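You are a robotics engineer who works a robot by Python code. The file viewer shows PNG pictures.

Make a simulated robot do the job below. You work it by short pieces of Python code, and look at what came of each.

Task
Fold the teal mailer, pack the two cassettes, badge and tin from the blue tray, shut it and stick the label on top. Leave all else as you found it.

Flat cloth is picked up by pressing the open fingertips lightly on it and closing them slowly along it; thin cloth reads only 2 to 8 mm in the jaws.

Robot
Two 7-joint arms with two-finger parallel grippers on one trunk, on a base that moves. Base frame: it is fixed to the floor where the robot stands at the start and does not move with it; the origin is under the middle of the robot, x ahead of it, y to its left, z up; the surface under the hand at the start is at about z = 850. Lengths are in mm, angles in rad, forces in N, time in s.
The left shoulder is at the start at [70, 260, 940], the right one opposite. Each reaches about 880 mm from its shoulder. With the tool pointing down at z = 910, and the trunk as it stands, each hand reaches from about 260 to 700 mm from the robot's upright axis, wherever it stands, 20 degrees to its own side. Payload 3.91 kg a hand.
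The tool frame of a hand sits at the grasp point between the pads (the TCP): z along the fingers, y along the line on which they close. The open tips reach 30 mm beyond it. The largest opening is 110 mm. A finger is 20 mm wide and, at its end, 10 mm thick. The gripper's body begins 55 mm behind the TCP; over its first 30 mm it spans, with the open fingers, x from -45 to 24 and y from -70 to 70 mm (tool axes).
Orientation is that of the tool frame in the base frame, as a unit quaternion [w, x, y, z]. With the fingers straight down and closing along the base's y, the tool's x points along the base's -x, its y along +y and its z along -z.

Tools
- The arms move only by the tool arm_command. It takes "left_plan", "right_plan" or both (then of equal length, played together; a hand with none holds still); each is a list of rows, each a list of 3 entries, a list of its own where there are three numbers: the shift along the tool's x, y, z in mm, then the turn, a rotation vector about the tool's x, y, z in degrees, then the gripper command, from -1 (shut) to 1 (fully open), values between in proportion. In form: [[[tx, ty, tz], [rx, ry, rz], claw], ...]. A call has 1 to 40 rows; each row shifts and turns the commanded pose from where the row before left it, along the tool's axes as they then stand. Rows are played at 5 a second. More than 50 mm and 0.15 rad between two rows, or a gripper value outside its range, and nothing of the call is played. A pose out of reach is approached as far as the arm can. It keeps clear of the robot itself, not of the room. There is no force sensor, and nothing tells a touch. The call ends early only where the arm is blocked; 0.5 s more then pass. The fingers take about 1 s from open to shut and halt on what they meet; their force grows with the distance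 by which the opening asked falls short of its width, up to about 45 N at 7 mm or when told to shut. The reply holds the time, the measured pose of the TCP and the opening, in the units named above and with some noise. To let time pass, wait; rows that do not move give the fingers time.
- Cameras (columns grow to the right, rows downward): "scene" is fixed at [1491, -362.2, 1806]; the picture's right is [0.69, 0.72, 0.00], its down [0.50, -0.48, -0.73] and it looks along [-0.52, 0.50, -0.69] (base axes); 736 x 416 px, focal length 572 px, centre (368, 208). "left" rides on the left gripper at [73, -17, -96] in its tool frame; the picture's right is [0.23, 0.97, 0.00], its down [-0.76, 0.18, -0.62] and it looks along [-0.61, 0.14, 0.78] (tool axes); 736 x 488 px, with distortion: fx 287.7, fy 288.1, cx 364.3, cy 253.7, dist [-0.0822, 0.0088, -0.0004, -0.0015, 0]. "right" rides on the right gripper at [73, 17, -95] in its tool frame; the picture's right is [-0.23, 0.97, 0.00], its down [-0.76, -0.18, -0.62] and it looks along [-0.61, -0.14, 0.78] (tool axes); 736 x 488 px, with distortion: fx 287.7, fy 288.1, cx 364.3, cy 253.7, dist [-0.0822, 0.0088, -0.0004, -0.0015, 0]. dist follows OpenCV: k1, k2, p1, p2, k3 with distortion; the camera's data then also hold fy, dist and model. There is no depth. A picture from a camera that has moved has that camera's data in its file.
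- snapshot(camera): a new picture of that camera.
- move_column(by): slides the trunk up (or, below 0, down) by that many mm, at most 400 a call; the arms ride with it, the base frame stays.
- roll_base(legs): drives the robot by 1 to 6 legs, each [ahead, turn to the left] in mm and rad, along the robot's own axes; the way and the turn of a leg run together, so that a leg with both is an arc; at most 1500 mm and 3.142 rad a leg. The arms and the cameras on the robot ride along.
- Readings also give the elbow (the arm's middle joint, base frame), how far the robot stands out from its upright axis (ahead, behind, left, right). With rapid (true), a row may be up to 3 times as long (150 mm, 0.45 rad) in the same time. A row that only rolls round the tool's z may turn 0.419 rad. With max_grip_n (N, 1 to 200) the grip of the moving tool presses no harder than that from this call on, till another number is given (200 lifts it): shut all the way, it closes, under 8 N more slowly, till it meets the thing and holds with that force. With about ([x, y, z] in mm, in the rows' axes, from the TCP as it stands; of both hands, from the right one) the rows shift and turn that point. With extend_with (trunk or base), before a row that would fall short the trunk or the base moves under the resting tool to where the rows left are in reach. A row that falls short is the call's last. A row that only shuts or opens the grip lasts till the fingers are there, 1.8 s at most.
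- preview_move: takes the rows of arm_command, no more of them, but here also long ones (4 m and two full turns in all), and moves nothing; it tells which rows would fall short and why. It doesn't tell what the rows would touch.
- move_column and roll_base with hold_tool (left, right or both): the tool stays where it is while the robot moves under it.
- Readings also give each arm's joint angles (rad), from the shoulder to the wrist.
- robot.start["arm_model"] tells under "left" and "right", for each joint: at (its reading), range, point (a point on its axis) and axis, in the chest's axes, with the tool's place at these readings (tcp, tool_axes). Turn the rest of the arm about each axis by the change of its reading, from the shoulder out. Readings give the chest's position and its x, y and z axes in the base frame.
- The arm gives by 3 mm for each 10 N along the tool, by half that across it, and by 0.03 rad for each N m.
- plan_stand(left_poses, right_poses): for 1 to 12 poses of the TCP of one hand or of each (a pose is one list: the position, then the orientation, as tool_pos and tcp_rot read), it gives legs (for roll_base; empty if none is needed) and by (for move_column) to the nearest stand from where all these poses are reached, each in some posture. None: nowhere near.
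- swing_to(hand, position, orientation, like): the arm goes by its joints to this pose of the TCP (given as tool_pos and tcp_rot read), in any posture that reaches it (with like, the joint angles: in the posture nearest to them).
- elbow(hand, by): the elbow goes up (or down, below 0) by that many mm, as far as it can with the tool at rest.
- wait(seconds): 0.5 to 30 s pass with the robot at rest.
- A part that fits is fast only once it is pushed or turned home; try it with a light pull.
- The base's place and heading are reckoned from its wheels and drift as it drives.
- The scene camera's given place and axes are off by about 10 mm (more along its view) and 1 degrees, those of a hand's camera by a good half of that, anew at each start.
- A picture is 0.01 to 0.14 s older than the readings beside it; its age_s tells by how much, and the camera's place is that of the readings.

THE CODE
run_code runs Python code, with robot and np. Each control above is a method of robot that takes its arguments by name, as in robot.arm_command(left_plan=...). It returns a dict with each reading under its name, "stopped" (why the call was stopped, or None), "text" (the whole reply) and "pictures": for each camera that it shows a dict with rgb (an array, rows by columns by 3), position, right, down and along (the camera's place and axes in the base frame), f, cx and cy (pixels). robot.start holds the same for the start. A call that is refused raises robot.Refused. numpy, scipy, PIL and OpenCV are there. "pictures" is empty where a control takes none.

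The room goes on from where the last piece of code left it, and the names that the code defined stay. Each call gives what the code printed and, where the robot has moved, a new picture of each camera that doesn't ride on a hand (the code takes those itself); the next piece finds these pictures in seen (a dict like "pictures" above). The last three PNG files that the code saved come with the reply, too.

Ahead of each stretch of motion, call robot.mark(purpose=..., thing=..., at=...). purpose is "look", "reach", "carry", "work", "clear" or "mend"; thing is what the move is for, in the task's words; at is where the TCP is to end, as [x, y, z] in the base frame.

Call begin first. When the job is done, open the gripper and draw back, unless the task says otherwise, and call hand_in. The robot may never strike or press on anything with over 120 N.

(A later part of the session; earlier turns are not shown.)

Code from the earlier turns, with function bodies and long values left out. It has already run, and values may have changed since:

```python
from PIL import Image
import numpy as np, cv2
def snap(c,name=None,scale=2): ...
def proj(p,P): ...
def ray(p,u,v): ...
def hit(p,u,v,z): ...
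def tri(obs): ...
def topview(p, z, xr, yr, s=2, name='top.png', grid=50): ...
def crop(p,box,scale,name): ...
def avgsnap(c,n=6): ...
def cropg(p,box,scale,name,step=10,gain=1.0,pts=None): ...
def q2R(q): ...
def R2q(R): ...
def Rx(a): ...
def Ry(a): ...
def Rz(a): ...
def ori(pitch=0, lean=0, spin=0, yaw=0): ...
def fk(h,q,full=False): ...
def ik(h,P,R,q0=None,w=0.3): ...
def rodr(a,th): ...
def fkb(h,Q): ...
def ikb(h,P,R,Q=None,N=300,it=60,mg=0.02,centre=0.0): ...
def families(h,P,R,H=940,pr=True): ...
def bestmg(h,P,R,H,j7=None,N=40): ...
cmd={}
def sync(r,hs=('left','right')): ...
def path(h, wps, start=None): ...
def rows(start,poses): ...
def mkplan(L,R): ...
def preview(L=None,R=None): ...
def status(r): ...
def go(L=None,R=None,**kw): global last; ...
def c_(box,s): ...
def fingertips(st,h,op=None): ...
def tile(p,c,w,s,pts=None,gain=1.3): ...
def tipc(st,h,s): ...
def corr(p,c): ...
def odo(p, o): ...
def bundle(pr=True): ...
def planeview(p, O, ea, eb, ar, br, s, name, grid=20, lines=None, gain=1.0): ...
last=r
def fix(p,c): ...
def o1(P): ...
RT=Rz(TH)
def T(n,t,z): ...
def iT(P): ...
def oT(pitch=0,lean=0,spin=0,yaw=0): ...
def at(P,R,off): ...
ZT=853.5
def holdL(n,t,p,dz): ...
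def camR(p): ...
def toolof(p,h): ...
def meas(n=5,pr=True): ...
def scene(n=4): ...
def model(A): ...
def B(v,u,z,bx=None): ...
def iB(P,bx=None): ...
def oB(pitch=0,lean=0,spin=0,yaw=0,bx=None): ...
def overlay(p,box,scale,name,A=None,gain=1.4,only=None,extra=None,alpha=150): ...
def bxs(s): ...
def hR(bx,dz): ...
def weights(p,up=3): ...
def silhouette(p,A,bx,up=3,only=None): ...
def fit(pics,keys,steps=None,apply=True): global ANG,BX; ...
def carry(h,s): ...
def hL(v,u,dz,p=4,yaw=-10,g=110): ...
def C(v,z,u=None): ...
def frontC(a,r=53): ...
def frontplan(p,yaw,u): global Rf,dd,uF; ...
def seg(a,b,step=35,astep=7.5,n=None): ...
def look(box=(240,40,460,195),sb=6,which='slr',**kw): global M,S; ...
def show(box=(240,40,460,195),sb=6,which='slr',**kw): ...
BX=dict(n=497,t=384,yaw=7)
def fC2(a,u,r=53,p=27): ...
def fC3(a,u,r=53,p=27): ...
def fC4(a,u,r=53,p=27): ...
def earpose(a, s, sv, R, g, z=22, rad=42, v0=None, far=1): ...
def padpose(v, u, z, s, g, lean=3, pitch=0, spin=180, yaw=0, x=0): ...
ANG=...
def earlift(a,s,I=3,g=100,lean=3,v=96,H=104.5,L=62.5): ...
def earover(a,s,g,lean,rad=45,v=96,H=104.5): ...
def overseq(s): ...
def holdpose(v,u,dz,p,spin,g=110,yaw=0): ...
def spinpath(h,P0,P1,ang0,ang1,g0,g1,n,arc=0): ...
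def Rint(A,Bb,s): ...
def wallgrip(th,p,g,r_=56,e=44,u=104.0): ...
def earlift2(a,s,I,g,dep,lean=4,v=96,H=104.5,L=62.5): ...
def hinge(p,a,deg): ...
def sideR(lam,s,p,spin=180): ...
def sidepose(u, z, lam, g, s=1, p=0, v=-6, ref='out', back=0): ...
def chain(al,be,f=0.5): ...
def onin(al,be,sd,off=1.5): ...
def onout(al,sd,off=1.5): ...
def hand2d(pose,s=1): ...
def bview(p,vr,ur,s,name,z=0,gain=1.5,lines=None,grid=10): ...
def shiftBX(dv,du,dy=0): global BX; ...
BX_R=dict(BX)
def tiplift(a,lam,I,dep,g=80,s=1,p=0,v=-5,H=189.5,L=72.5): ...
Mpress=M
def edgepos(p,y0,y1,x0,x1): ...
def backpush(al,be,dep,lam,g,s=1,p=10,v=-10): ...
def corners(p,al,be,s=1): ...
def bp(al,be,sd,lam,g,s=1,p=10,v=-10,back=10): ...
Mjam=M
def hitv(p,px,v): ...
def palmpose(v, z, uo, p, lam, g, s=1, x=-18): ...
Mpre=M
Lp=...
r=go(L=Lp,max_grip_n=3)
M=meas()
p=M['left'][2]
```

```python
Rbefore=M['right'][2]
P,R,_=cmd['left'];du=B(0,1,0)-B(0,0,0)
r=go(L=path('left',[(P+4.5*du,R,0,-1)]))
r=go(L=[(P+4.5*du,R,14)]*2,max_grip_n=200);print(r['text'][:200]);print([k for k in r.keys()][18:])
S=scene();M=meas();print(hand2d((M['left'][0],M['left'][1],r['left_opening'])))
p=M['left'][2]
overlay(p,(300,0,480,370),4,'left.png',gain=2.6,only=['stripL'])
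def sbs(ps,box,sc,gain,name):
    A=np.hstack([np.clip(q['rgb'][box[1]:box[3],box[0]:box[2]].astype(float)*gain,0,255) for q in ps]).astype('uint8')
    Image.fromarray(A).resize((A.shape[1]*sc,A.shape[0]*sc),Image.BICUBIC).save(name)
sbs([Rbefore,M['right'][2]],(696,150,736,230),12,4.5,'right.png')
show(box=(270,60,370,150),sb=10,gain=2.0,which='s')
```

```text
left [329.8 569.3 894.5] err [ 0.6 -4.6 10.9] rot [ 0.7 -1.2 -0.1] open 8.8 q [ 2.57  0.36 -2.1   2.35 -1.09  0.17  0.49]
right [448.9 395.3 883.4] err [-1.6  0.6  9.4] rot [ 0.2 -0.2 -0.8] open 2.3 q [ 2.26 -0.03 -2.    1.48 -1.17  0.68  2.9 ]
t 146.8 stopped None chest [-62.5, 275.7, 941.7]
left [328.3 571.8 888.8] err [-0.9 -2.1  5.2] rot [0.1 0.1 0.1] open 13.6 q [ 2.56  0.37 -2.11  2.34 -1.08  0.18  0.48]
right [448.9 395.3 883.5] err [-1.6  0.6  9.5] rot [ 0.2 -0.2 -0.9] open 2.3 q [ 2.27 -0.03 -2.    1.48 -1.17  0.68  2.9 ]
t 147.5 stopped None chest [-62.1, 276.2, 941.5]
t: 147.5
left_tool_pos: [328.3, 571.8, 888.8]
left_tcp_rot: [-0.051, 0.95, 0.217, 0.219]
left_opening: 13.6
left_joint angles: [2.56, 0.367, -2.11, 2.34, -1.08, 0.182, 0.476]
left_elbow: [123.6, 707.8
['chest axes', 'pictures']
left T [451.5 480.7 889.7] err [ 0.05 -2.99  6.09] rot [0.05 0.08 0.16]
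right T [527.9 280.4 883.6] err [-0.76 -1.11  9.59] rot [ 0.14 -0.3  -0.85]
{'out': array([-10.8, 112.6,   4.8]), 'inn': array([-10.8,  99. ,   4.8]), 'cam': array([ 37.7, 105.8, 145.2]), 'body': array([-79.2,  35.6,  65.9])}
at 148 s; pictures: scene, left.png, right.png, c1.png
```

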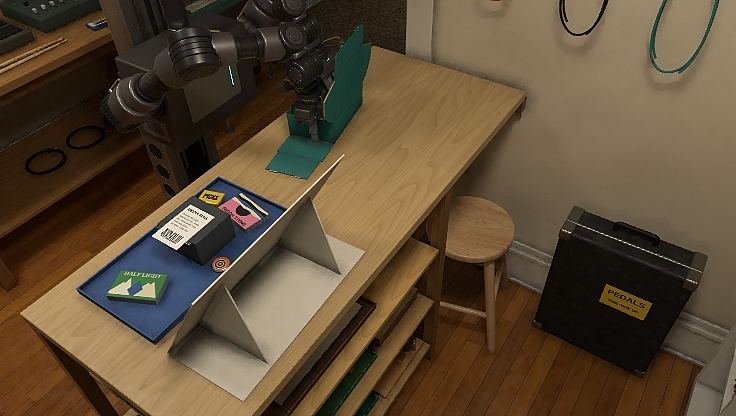

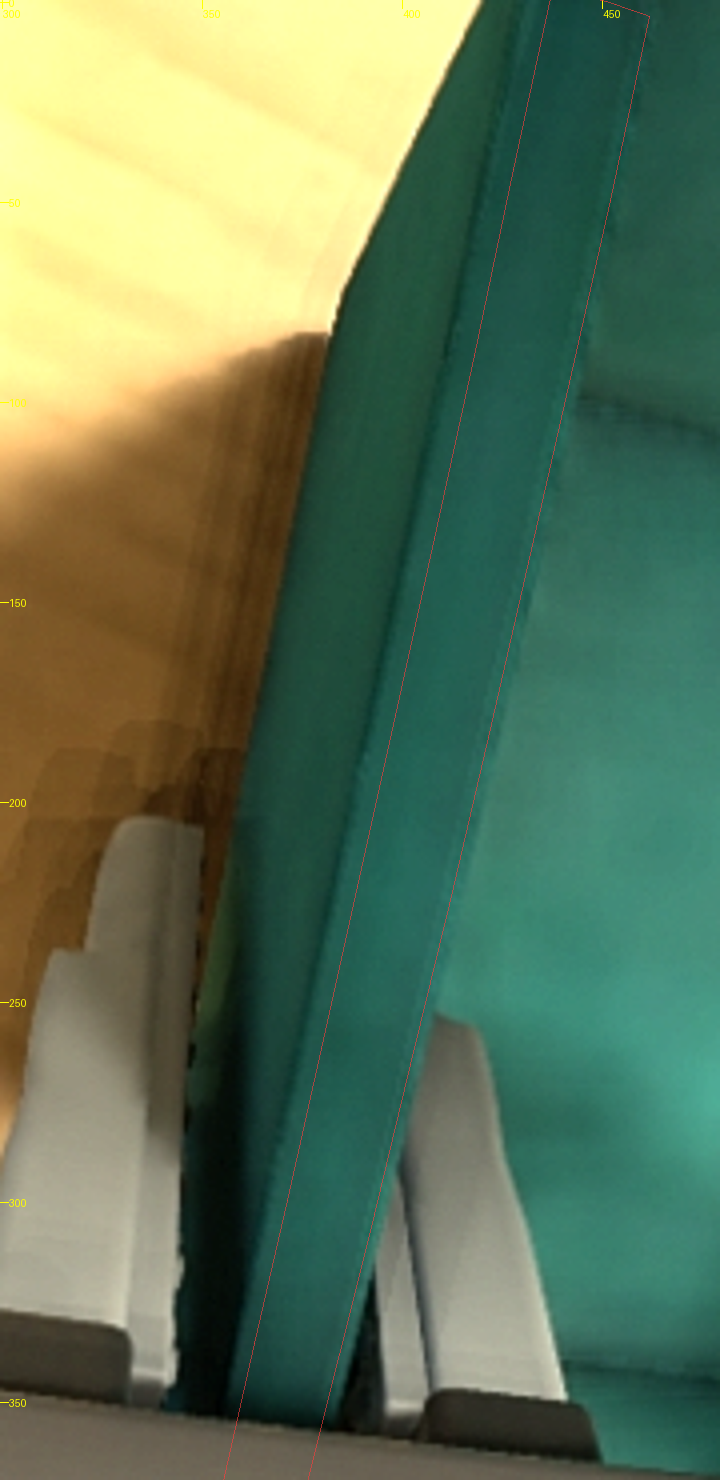

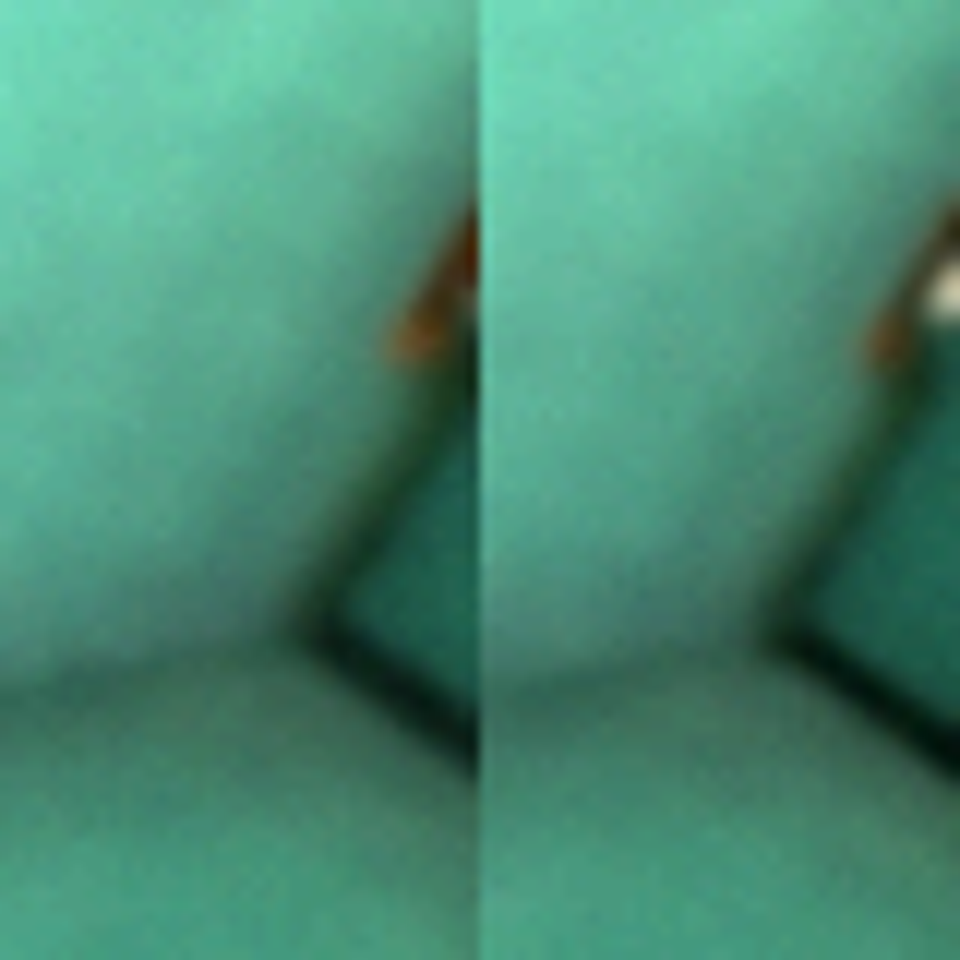

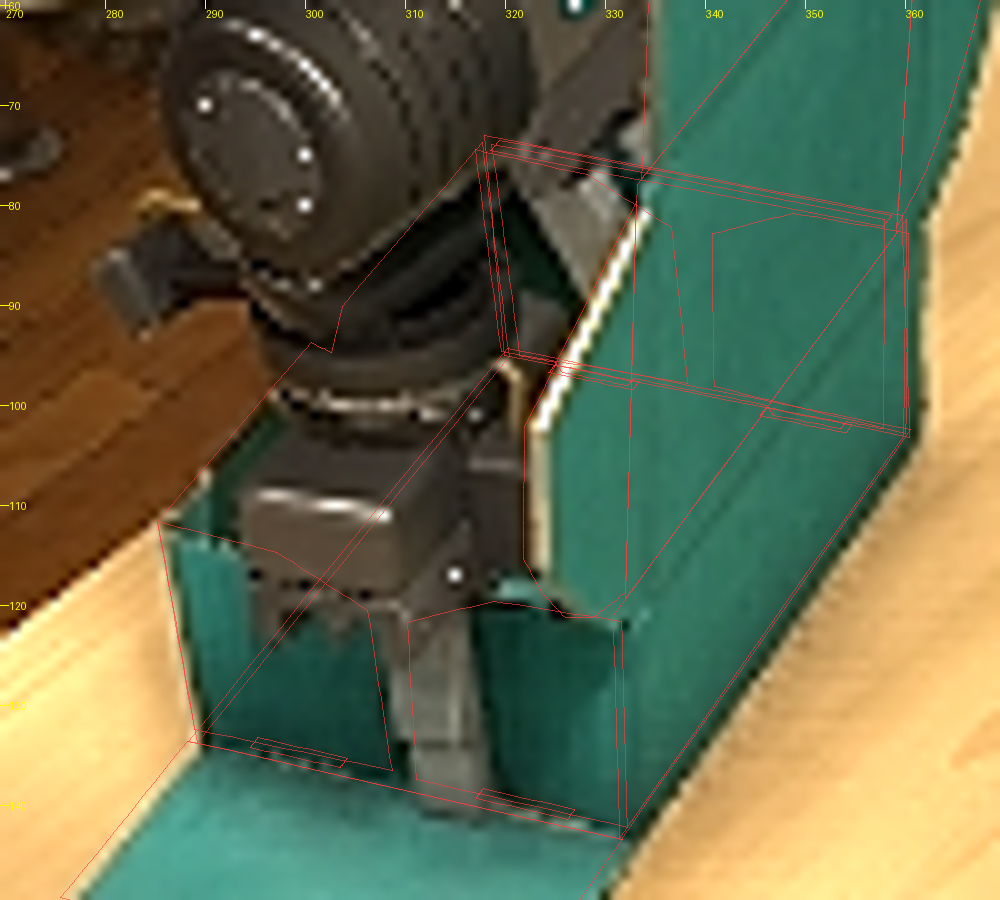

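```python
Rbefore=M['right'][2];Lbefore=M['left'][2]
P,R,_=cmd['left']
r=go(L=path('left',[(P+3*du,R,14,-1),(P+3*du-[0,0,6],R,14,-2)]));print(r['text'][:200]);print([k for k in r.keys()][18:])
M=meas();print(hand2d((M['left'][0],M['left'][1],r['left_opening'])))
sbs([Lbefore,M['left'][2]],(320,0,480,370),4,2.6,'left.png')
sbs([Rbefore,M['right'][2]],(696,150,736,230),12,4.5,'right.png')
```

```text
left [329.  571.  887.8] err [ 1.  -5.6 10.2] rot [-0.1  0.5  0.2] open 14.3 q [ 2.55  0.37 -2.11  2.34 -1.08  0.18  0.47]
right [448.9 395.3 883.5] err [-1.6  0.6  9.5] rot [ 0.2 -0.2 -1. ] open 2.3 q [ 2.26 -0.03 -2.    1.48 -1.17  0.68  2.9 ]
t 148.5 stopped None chest [-60.8, 276.0, 942.7]
t: 148.5
left_tool_pos: [329.0, 571.0, 887.8]
left_tcp_rot: [-0.05, 0.95, 0.218, 0.215]
left_opening: 14.3
left_joint angles: [2.553, 0.374, -2.112, 2.34, -1.08, 0.182, 0.473]
left_elbow: [127.6, 707.
['chest axes', 'pictures']
left T [450.9 481.9 885.9] err [ 0.14 -4.64  8.35] rot [-0.17  0.61  0.19]
right T [527.9 280.5 883.6] err [-0.76 -1.07  9.59] rot [ 0.16 -0.3  -0.85]
{'out': array([-11.4, 114.3,   1. ]), 'inn': array([-11.3, 100. ,   1. ]), 'cam': array([ 38.5, 107.4, 140.9]), 'body': array([-79.2,  36.9,  62.9])}
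at 149 s; pictures: scene, left.png, right.png
```

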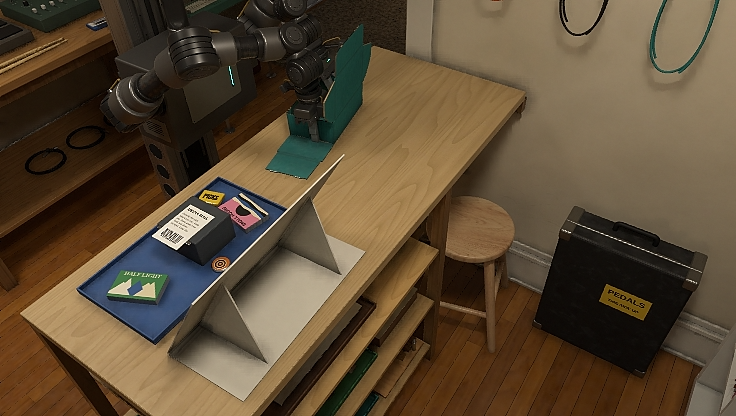

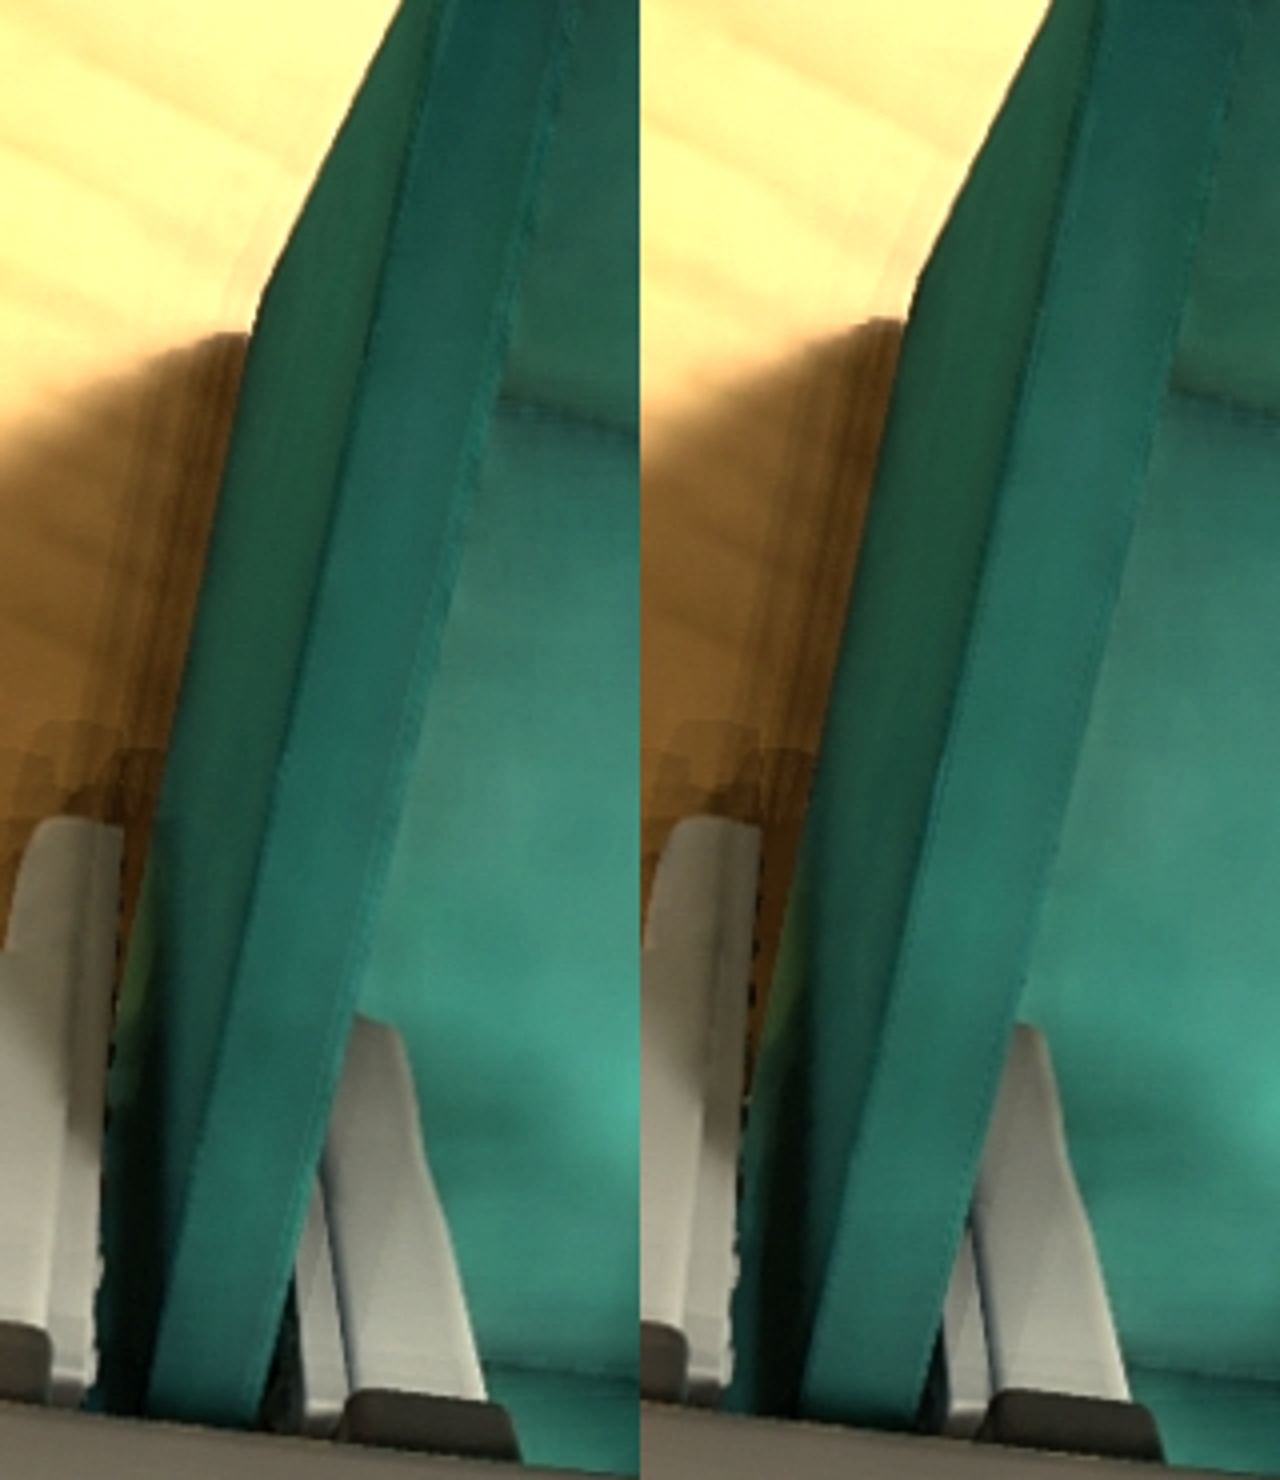

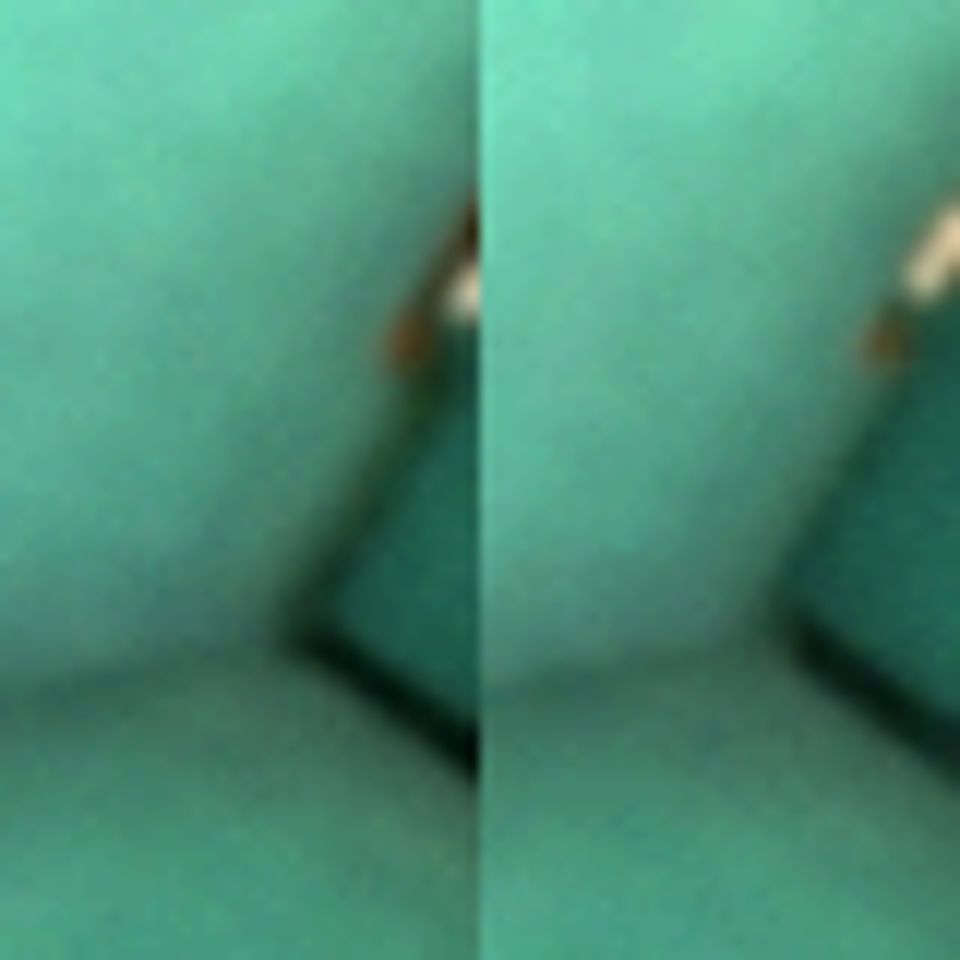

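```python
print(repr(last['text']))
pr=fix(avgsnap('right',10),'right')
cropg(pr,(706,150,736,215),16,'right.png',5,5)
print(iB(pr['position']))
for q in [(-49,99,0),(-46,99,0),(-46,99,1),(-46,100,0),(-46,100,-1),(-60,100,0),(-60,100,2)]: print(q,proj(pr,B(*q)).round(1))
```

```text
"t: 148.5\nleft_tool_pos: [329.0, 571.0, 887.8]\nleft_tcp_rot: [-0.05, 0.95, 0.218, 0.215]\nleft_opening: 14.3\nleft_joint angles: [2.553, 0.374, -2.112, 2.34, -1.08, 0.182, 0.473]\nleft_elbow: [127.6, 707.4, 1231.4]\nright_tool_pos: [448.9, 395.3, 883.5]\nright_tcp_rot: [0.028, -0.217, 0.976, 0.007]\nright_opening: 2.3\nright_joint angles: [2.265, -0.033, -1.995, 1.485, -1.168, 0.675, 2.899]\nright_elbow: [351.3, 155.6, 1173.0]\nleft joints allow a turn about the tool's z of: [3.491, -2.443]\ntrunk travel left (down, up): [-450.0, 490.0]\nrobot x, y, heading: [-63.1, 278.1, 0.248]\nstands out: [565.0, 284.0, 450.0, 325.0]\nchest position: [-60.8, 276.0, 942.7]\nchest axes: [[0.9697, 0.2444, 0.003], [-0.2444, 0.9697, 0.0014], [-0.0025, -0.0021, 1.0]]"
[-57.94085706 -92.46716017 126.35635688]
(-49, 99, 0) [[ 950.3 -111.6]]
(-46, 99, 0) [[937.  -95.2]]
(-46, 99, 1) [[942.7 -96.5]]
(-46, 100, 0) [[941.  -96.4]]
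(-46, 100, -1) [[935.4 -95.1]]
(-60, 100, 0) [[1010.6 -181.5]]
(-60, 100, 2) [[1025.4 -186.5]]
at 149 s; pictures: right.png
```

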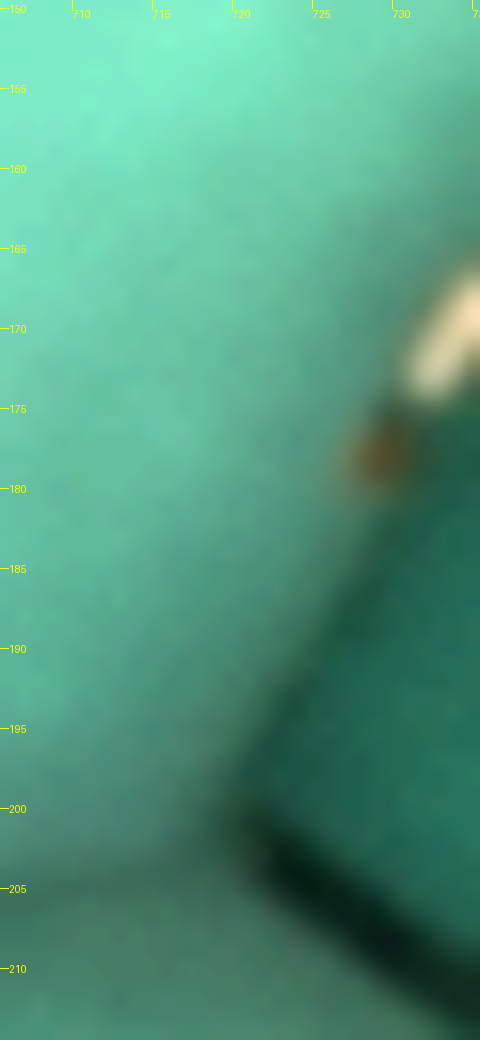

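```python
for q in [(49,99,0),(46,99,0),(46,99,1),(46,100,0),(46,100,-1),(40,99,0),(60,99,0),(60,100,0),(60,100,2),(65.2,99,0)]: print(q,proj(pr,B(*q)).round(1))
for px in [(728.5,178.5),(731.7,173.5),(735,168),(721,200),(727,189)]: print(px,iB(hit(pr,*px,ZT)).round(1))
for nm,Q in (('press',Mpress),('jam',Mjam)): pass
cropg(Mpre['right'][2],(676,145,736,225),12,'c1.png',5,4)
```

```text
(49, 99, 0) [[731.4 174.4]]
(46, 99, 0) [[734.4 169.7]]
(46, 99, 1) [[736.  170.5]]
(46, 100, 0) [[736.  169.4]]
(46, 100, -1) [[734.4 168.5]]
(40, 99, 0) [[740.6 159.8]]
(60, 99, 0) [[721. 191.]]
(60, 100, 0) [[722.5 190.7]]
(60, 100, 2) [[725.5 192.5]]
(65.2, 99, 0) [[716.3 198.4]]
(728.5, 178.5) [51.6 98.7  0. ]
(731.7, 173.5) [48.4 98.8  0. ]
(735, 168) [44.9 98.7  0. ]
(721, 200) [ 67.3 103.4   0. ]
(727, 189) [ 59.3 102.5   0. ]
at 149 s; pictures: c1.png
```

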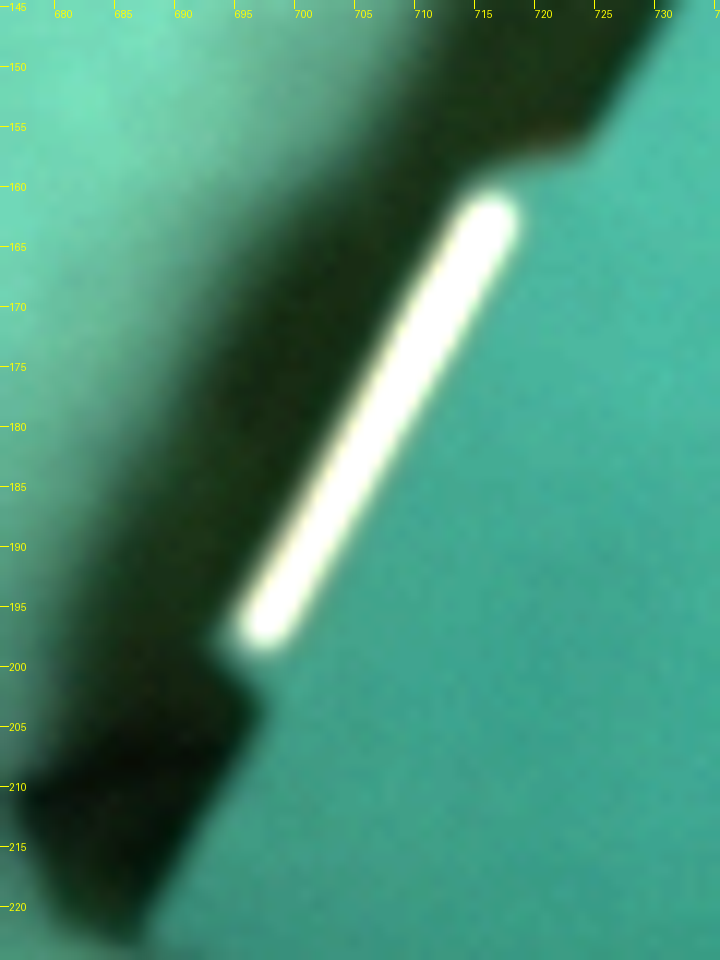

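```python
P,R,_=cmd['left']
q=palmpose(-60,66,104.5,26,0,0,x=-24)
Lp=path('left',[(None,None,0,-2),q+(-3,)])
robot.mark(purpose='work',thing='left side wall: hold it',at=Lp[-1][0].round().tolist())
r=go(L=Lp,max_grip_n=30)
S=scene();M=meas()
sbs([pr,M['right'][2]],(696,150,736,230),12,4.5,'right.png')
ANG.update(front=88,inL=180,outL=90)
show(box=(240,40,400,195),sb=7,gain=1.8,which='sl')
```

```text
left [329.5 569.1 886.8] err [-1.6 -1.   6.2] rot [-0.3  0.5 -0.2] open 8.8 q [ 2.55  0.37 -2.1   2.33 -1.08  0.18  0.47]
right [448.8 395.3 883.5] err [-1.7  0.6  9.5] rot [ 0.1 -0.3 -0.8] open 2.3 q [ 2.26 -0.03 -2.    1.49 -1.17  0.68  2.9 ]
t 150.5 stopped None chest [-61.0, 276.6, 940.7]
left T [449.9 480.2 886.9] err [-2.48  0.68  6.27] rot [-0.15  0.69 -0.2 ]
right T [527.9 280.5 883.6] err [-0.74 -1.03  9.59] rot [ 0.12 -0.3  -0.84]
at 151 s; pictures: scene, right.png, c1.png, left.png
```

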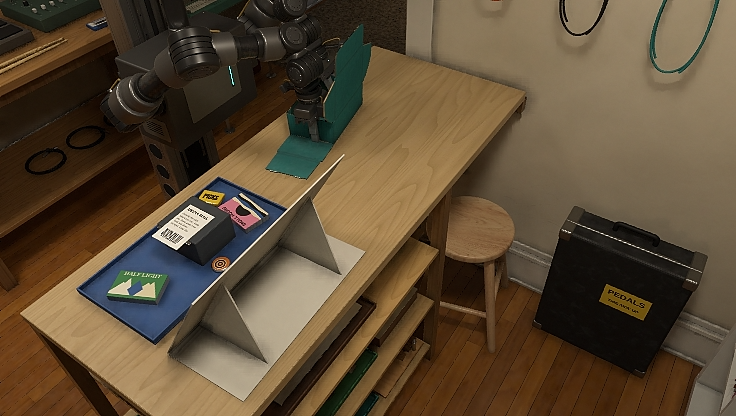

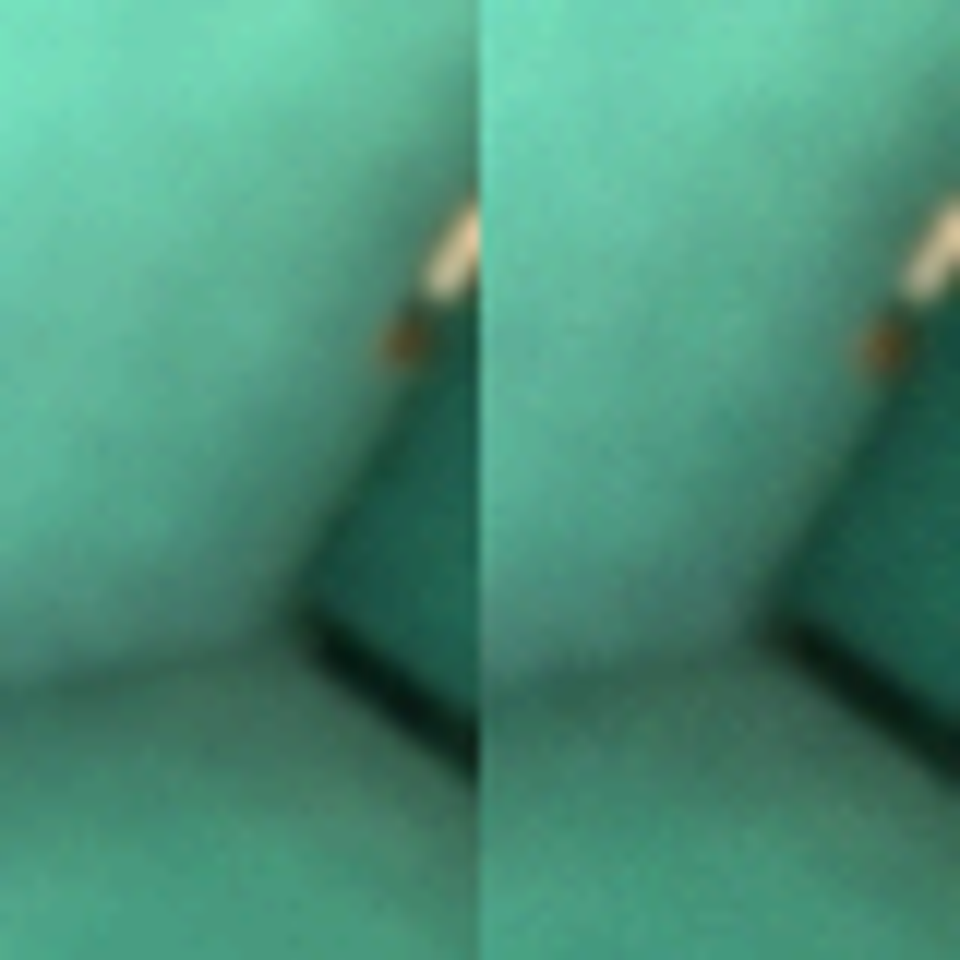

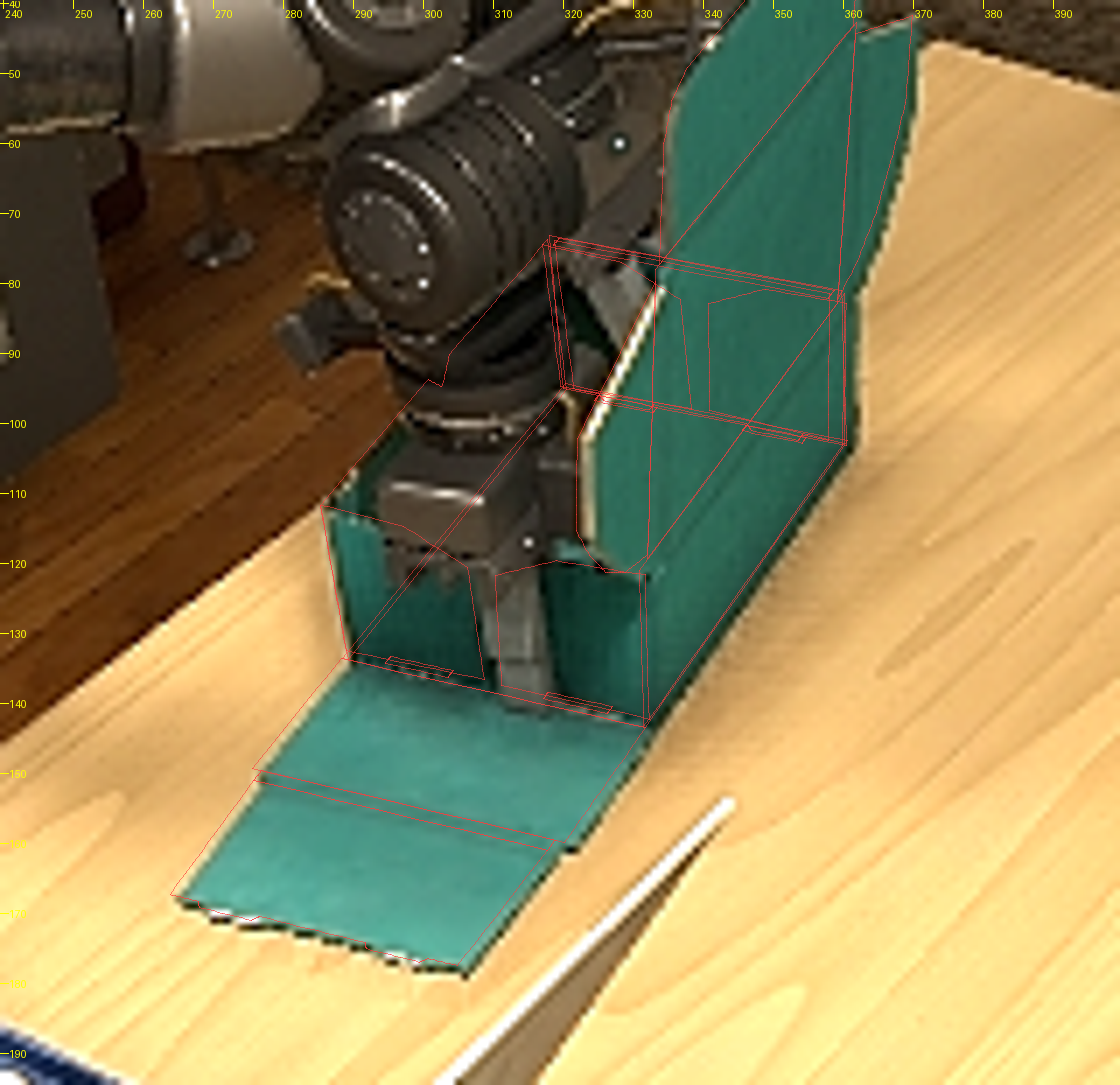

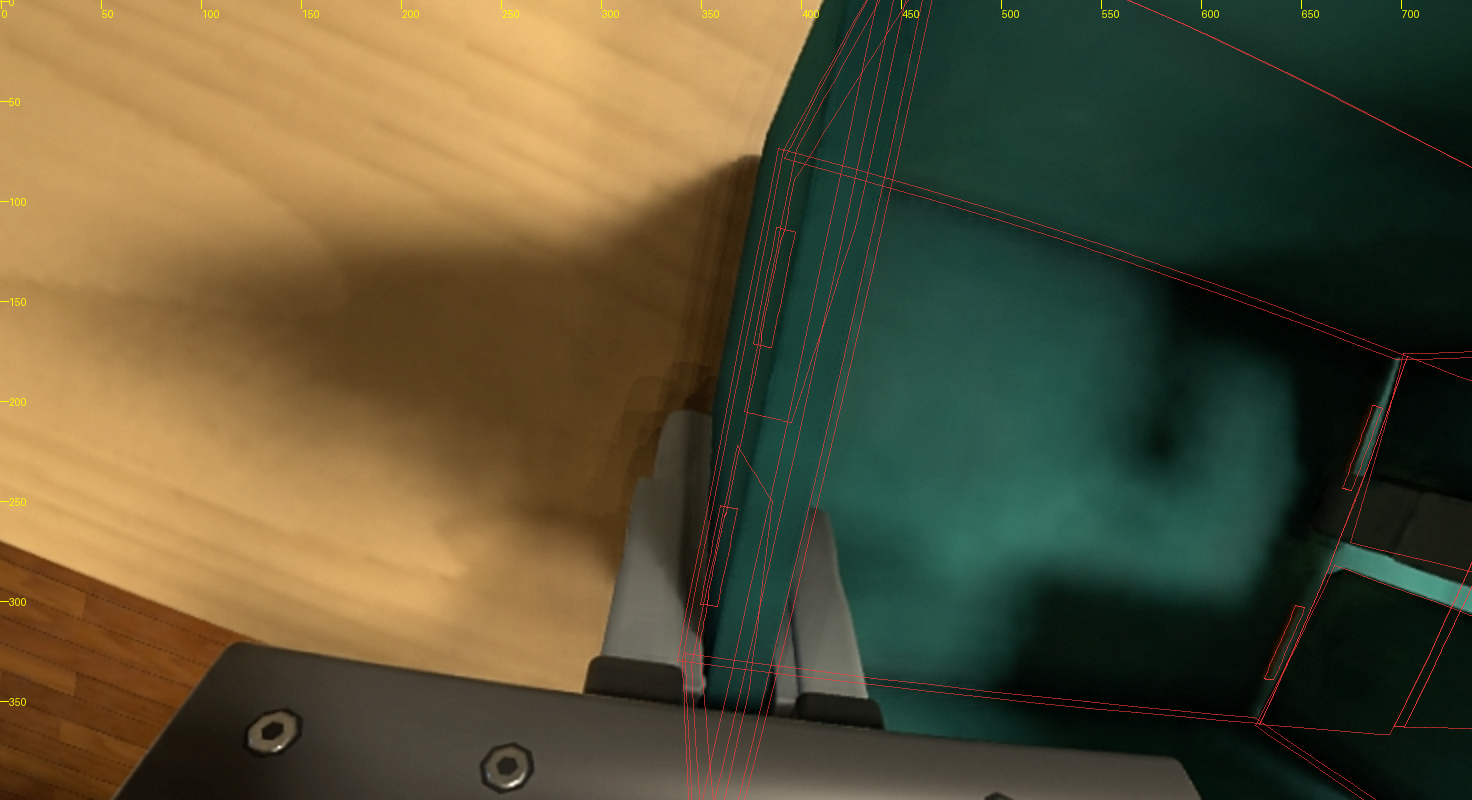

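```python
BX_L=dict(BX);BX=dict(BX_R)
SPIN={1:180,-1:0}
def sideR(lam,s,p):
    return RT@Rz(BX['yaw'])@(ori(0,-s*lam,0,0)@ori(0,0,0,0).T)@ori(p,0,SPIN[s],0)
def _sg(R,s): return np.sign(((RT@Rz(BX['yaw'])).T@R)[1,1])*s,(1 if abs(SPIN[s])>90 else -1)
def sidepose(u,z,lam,g,s=1,p=0,v=-6,ref='out',back=0):
    R=sideR(lam,s,p);y,x=_sg(R,s);y={'in':-y,'mid':0,'out':y}[ref]
    return (at(B(v-10,s*u,z),R,[-10*x,y*(g/2+back),30]),R,g)
def palmpose(v,z,uo,p,lam,g,s=1,x=-18):
    R=sideR(lam,s,p);y,xs=_sg(R,s)
    P=B(v,0,z)-R@np.array([x*xs,0,-55]);c=iB(P+R@np.array([-10*xs,y*g/2,30]))
    return (P+B(0,s*uo-c[1],0)-B(0,0,0),R,g)
def hand2d(pose,s=1):
    P,R,g=pose;y,x=_sg(R,s)
    return {k:iB(P+R@np.array(off)).round(1) for k,off in dict(out=[-10*x,y*g/2,30],inn=[-10*x,-y*g/2,30],cam=[95,0,-75],body=[-45,-y*70,-55]).items()}
for sp in (0,-179.9):
    SPIN[-1]=sp;k=dict(s=-1,p=12,v=-12)
    W=[(B(12,-104.5,112),cmd['right'][1],30),(B(0,-200,112),oB(0,0,sp/2),80),sidepose(266,10,3,80,s=-1),sidepose(224,56,3,80,s=-1),sidepose(266,15,30,0,ref='in',back=10,**k),bp(1,61,27,45,0,**k),bp(50,60,27,45,0,**k),bp(86,79,30,37,45,back=0,**k),
       sidepose(111,29,13,45,s=-1,p=20,v=-6),palmpose(-60,76,111,26,0,14,s=-1,x=-24)]
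    r=robot.preview_move(right_plan=rows(cmd['right'],W));print(sp,r['text'])
```

```text
0 right hand would fall short: row 9, 10 (row 9: joint 5, 7 at its end (1 is at the shoulder); short by 42.0 mm and 0.454 rad; another posture of the arm reaches the last pose; with extend_with the robot looks for a place from which the rows are in reach)
-179.9 right hand would fall short: row 2, 3, 4, 5, 6, 7, 8, 9, 10 (row 2: joint 5, 7 at its end (1 is at the shoulder); short by 70.0 mm and 1.152 rad; another posture of the arm reaches the last pose; with extend_with the robot looks for a place from which the rows are in reach)
at 151 s; pictures: scene
```

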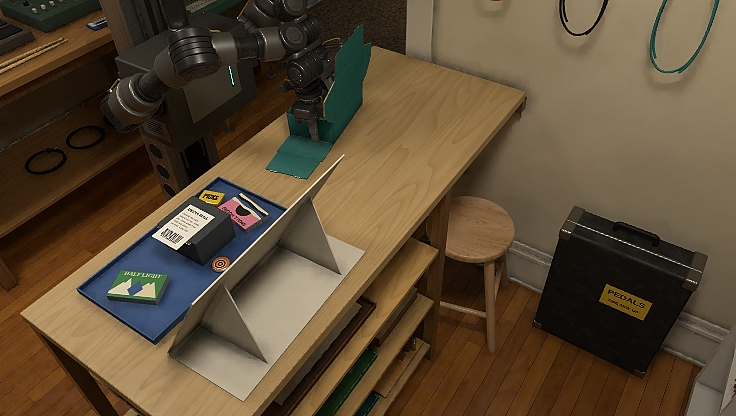

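```python
sp=179.9
SPIN[-1]=sp;k=dict(s=-1,p=12,v=-12)
W=[(B(12,-104.5,112),cmd['right'][1],30),(B(0,-200,112),oB(0,0,sp/2),80),sidepose(266,10,3,80,s=-1),sidepose(224,56,3,80,s=-1),sidepose(266,15,30,0,ref='in',back=10,**k),bp(1,61,27,45,0,**k),bp(50,60,27,45,0,**k),bp(86,79,30,37,45,back=0,**k),
   sidepose(111,29,13,45,s=-1,p=20,v=-6),palmpose(-60,76,111,26,0,14,s=-1,x=-24)]
r=robot.preview_move(right_plan=rows(cmd['right'],W));print(sp,r['text'])
for s_ in (0,45,90,135,180): R=oB(0,0,s_);print(s_,(iB(B(0,0,0)+R@np.array([95,17,0]))).round(0))
```

```text
179.9 every row is in reach
0 [-95.  17.   0.]
45 [-79. -55.   0.]
90 [-17. -95.   0.]
135 [ 55. -79.   0.]
180 [ 95. -17.   0.]
at 151 s; pictures: scene
```

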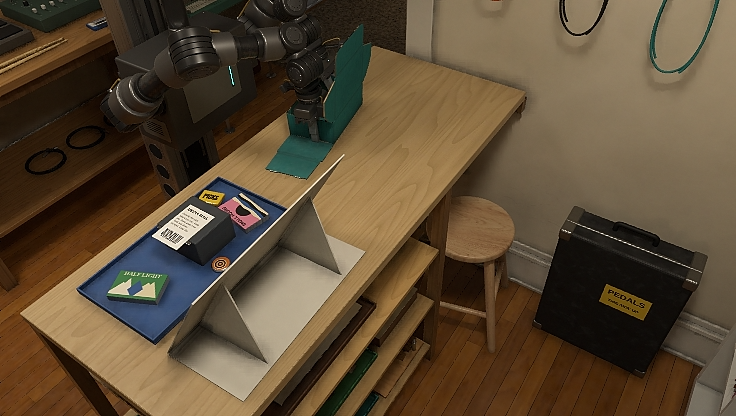

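```python
SPIN[-1]=180
P,R,_=cmd['right']
Rp=path('right',[(P+[0,0,8],R,14,-1),(None,None,16,-1),(B(8,-104.5,112),oB(0,0,0),22,30)])
end=sidepose(270,10,3,80,s=-1,v=-4);n=22
pts=np.array([iB(Rp[-1][0]),[-15,-150,118],[-14,-205,100],[-6,-230,68],iB(end[0])]);ts=[0,.3,.58,.82,1]
from scipy.interpolate import PchipInterpolator
cv=PchipInterpolator(ts,pts)
for i in range(1,n+1):
    s_=i/n;Rp.append((B(*cv(s_)),oB(0,3*s_,180*s_) if i<n else end[1],min(80,22+i*6)))
for q in Rp[4::3]:
    pp=np.array([iB(q[0]+q[1]@np.array(o)) for o in [[95,17,-75],[95,17,-100],[24,70,-55],[24,-70,-55],[-24,70,-55],[-24,-70,-55],[-45,25,-80],[-45,-25,-80]]]);j=pp[:,0].argmax();print(iB(q[0]).round(0),pp[j].round(0))
r=preview(R=Rp)
if 'every row' in r['text']:
    robot.mark(purpose='reach',thing='right side flap of the mailer',at=Rp[-1][0].round().tolist())
    r=go(R=Rp,max_grip_n=200)
    S=scene();M=meas()
    show(box=(240,40,400,195),sb=7,gain=1.8)
```

```text
[   8. -105.  112.] [ 53. -80. 192.]
[  -7. -124.  117.] [  45. -128.  197.]
[ -15. -145.  118.] [  54. -174.  173.]
[ -15. -172.  114.] [  59. -170.  169.]
[ -14. -200.  103.] [  58. -215.  158.]
[ -11. -219.   88.] [  61. -203.  144.]
[  -6. -230.   68.] [  65. -300.  165.]
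[  -4. -232.   49.] [  87. -266.  122.]
every row is in reach
left [331.7 569.4 885.2] err [ 0.6 -0.7  4.6] rot [-0.4  0.6  0. ] open 8.8 q [ 2.55  0.37 -2.1   2.33 -1.08  0.19  0.47]
right [487.2 271.8 895.4] err [-1.5  1.1 -0.2] rot [0.3 0.1 0. ] open 80.4 q [ 2.4   0.22 -2.24  1.66 -0.98  0.78 -0.36]
t 157.3 stopped None chest [-59.9, 276.6, 939.7]
left T [453.3 479.4 886.8] err [ 0.99 -0.16  6.19] rot [-0.24  0.64  0.07]
right T [537.1 152.  895.7] err [-0.45 -0.05  0.18] rot [ 0.3   0.09 -0.07]
at 157 s; pictures: scene, c1.png, left.png, right.png
```

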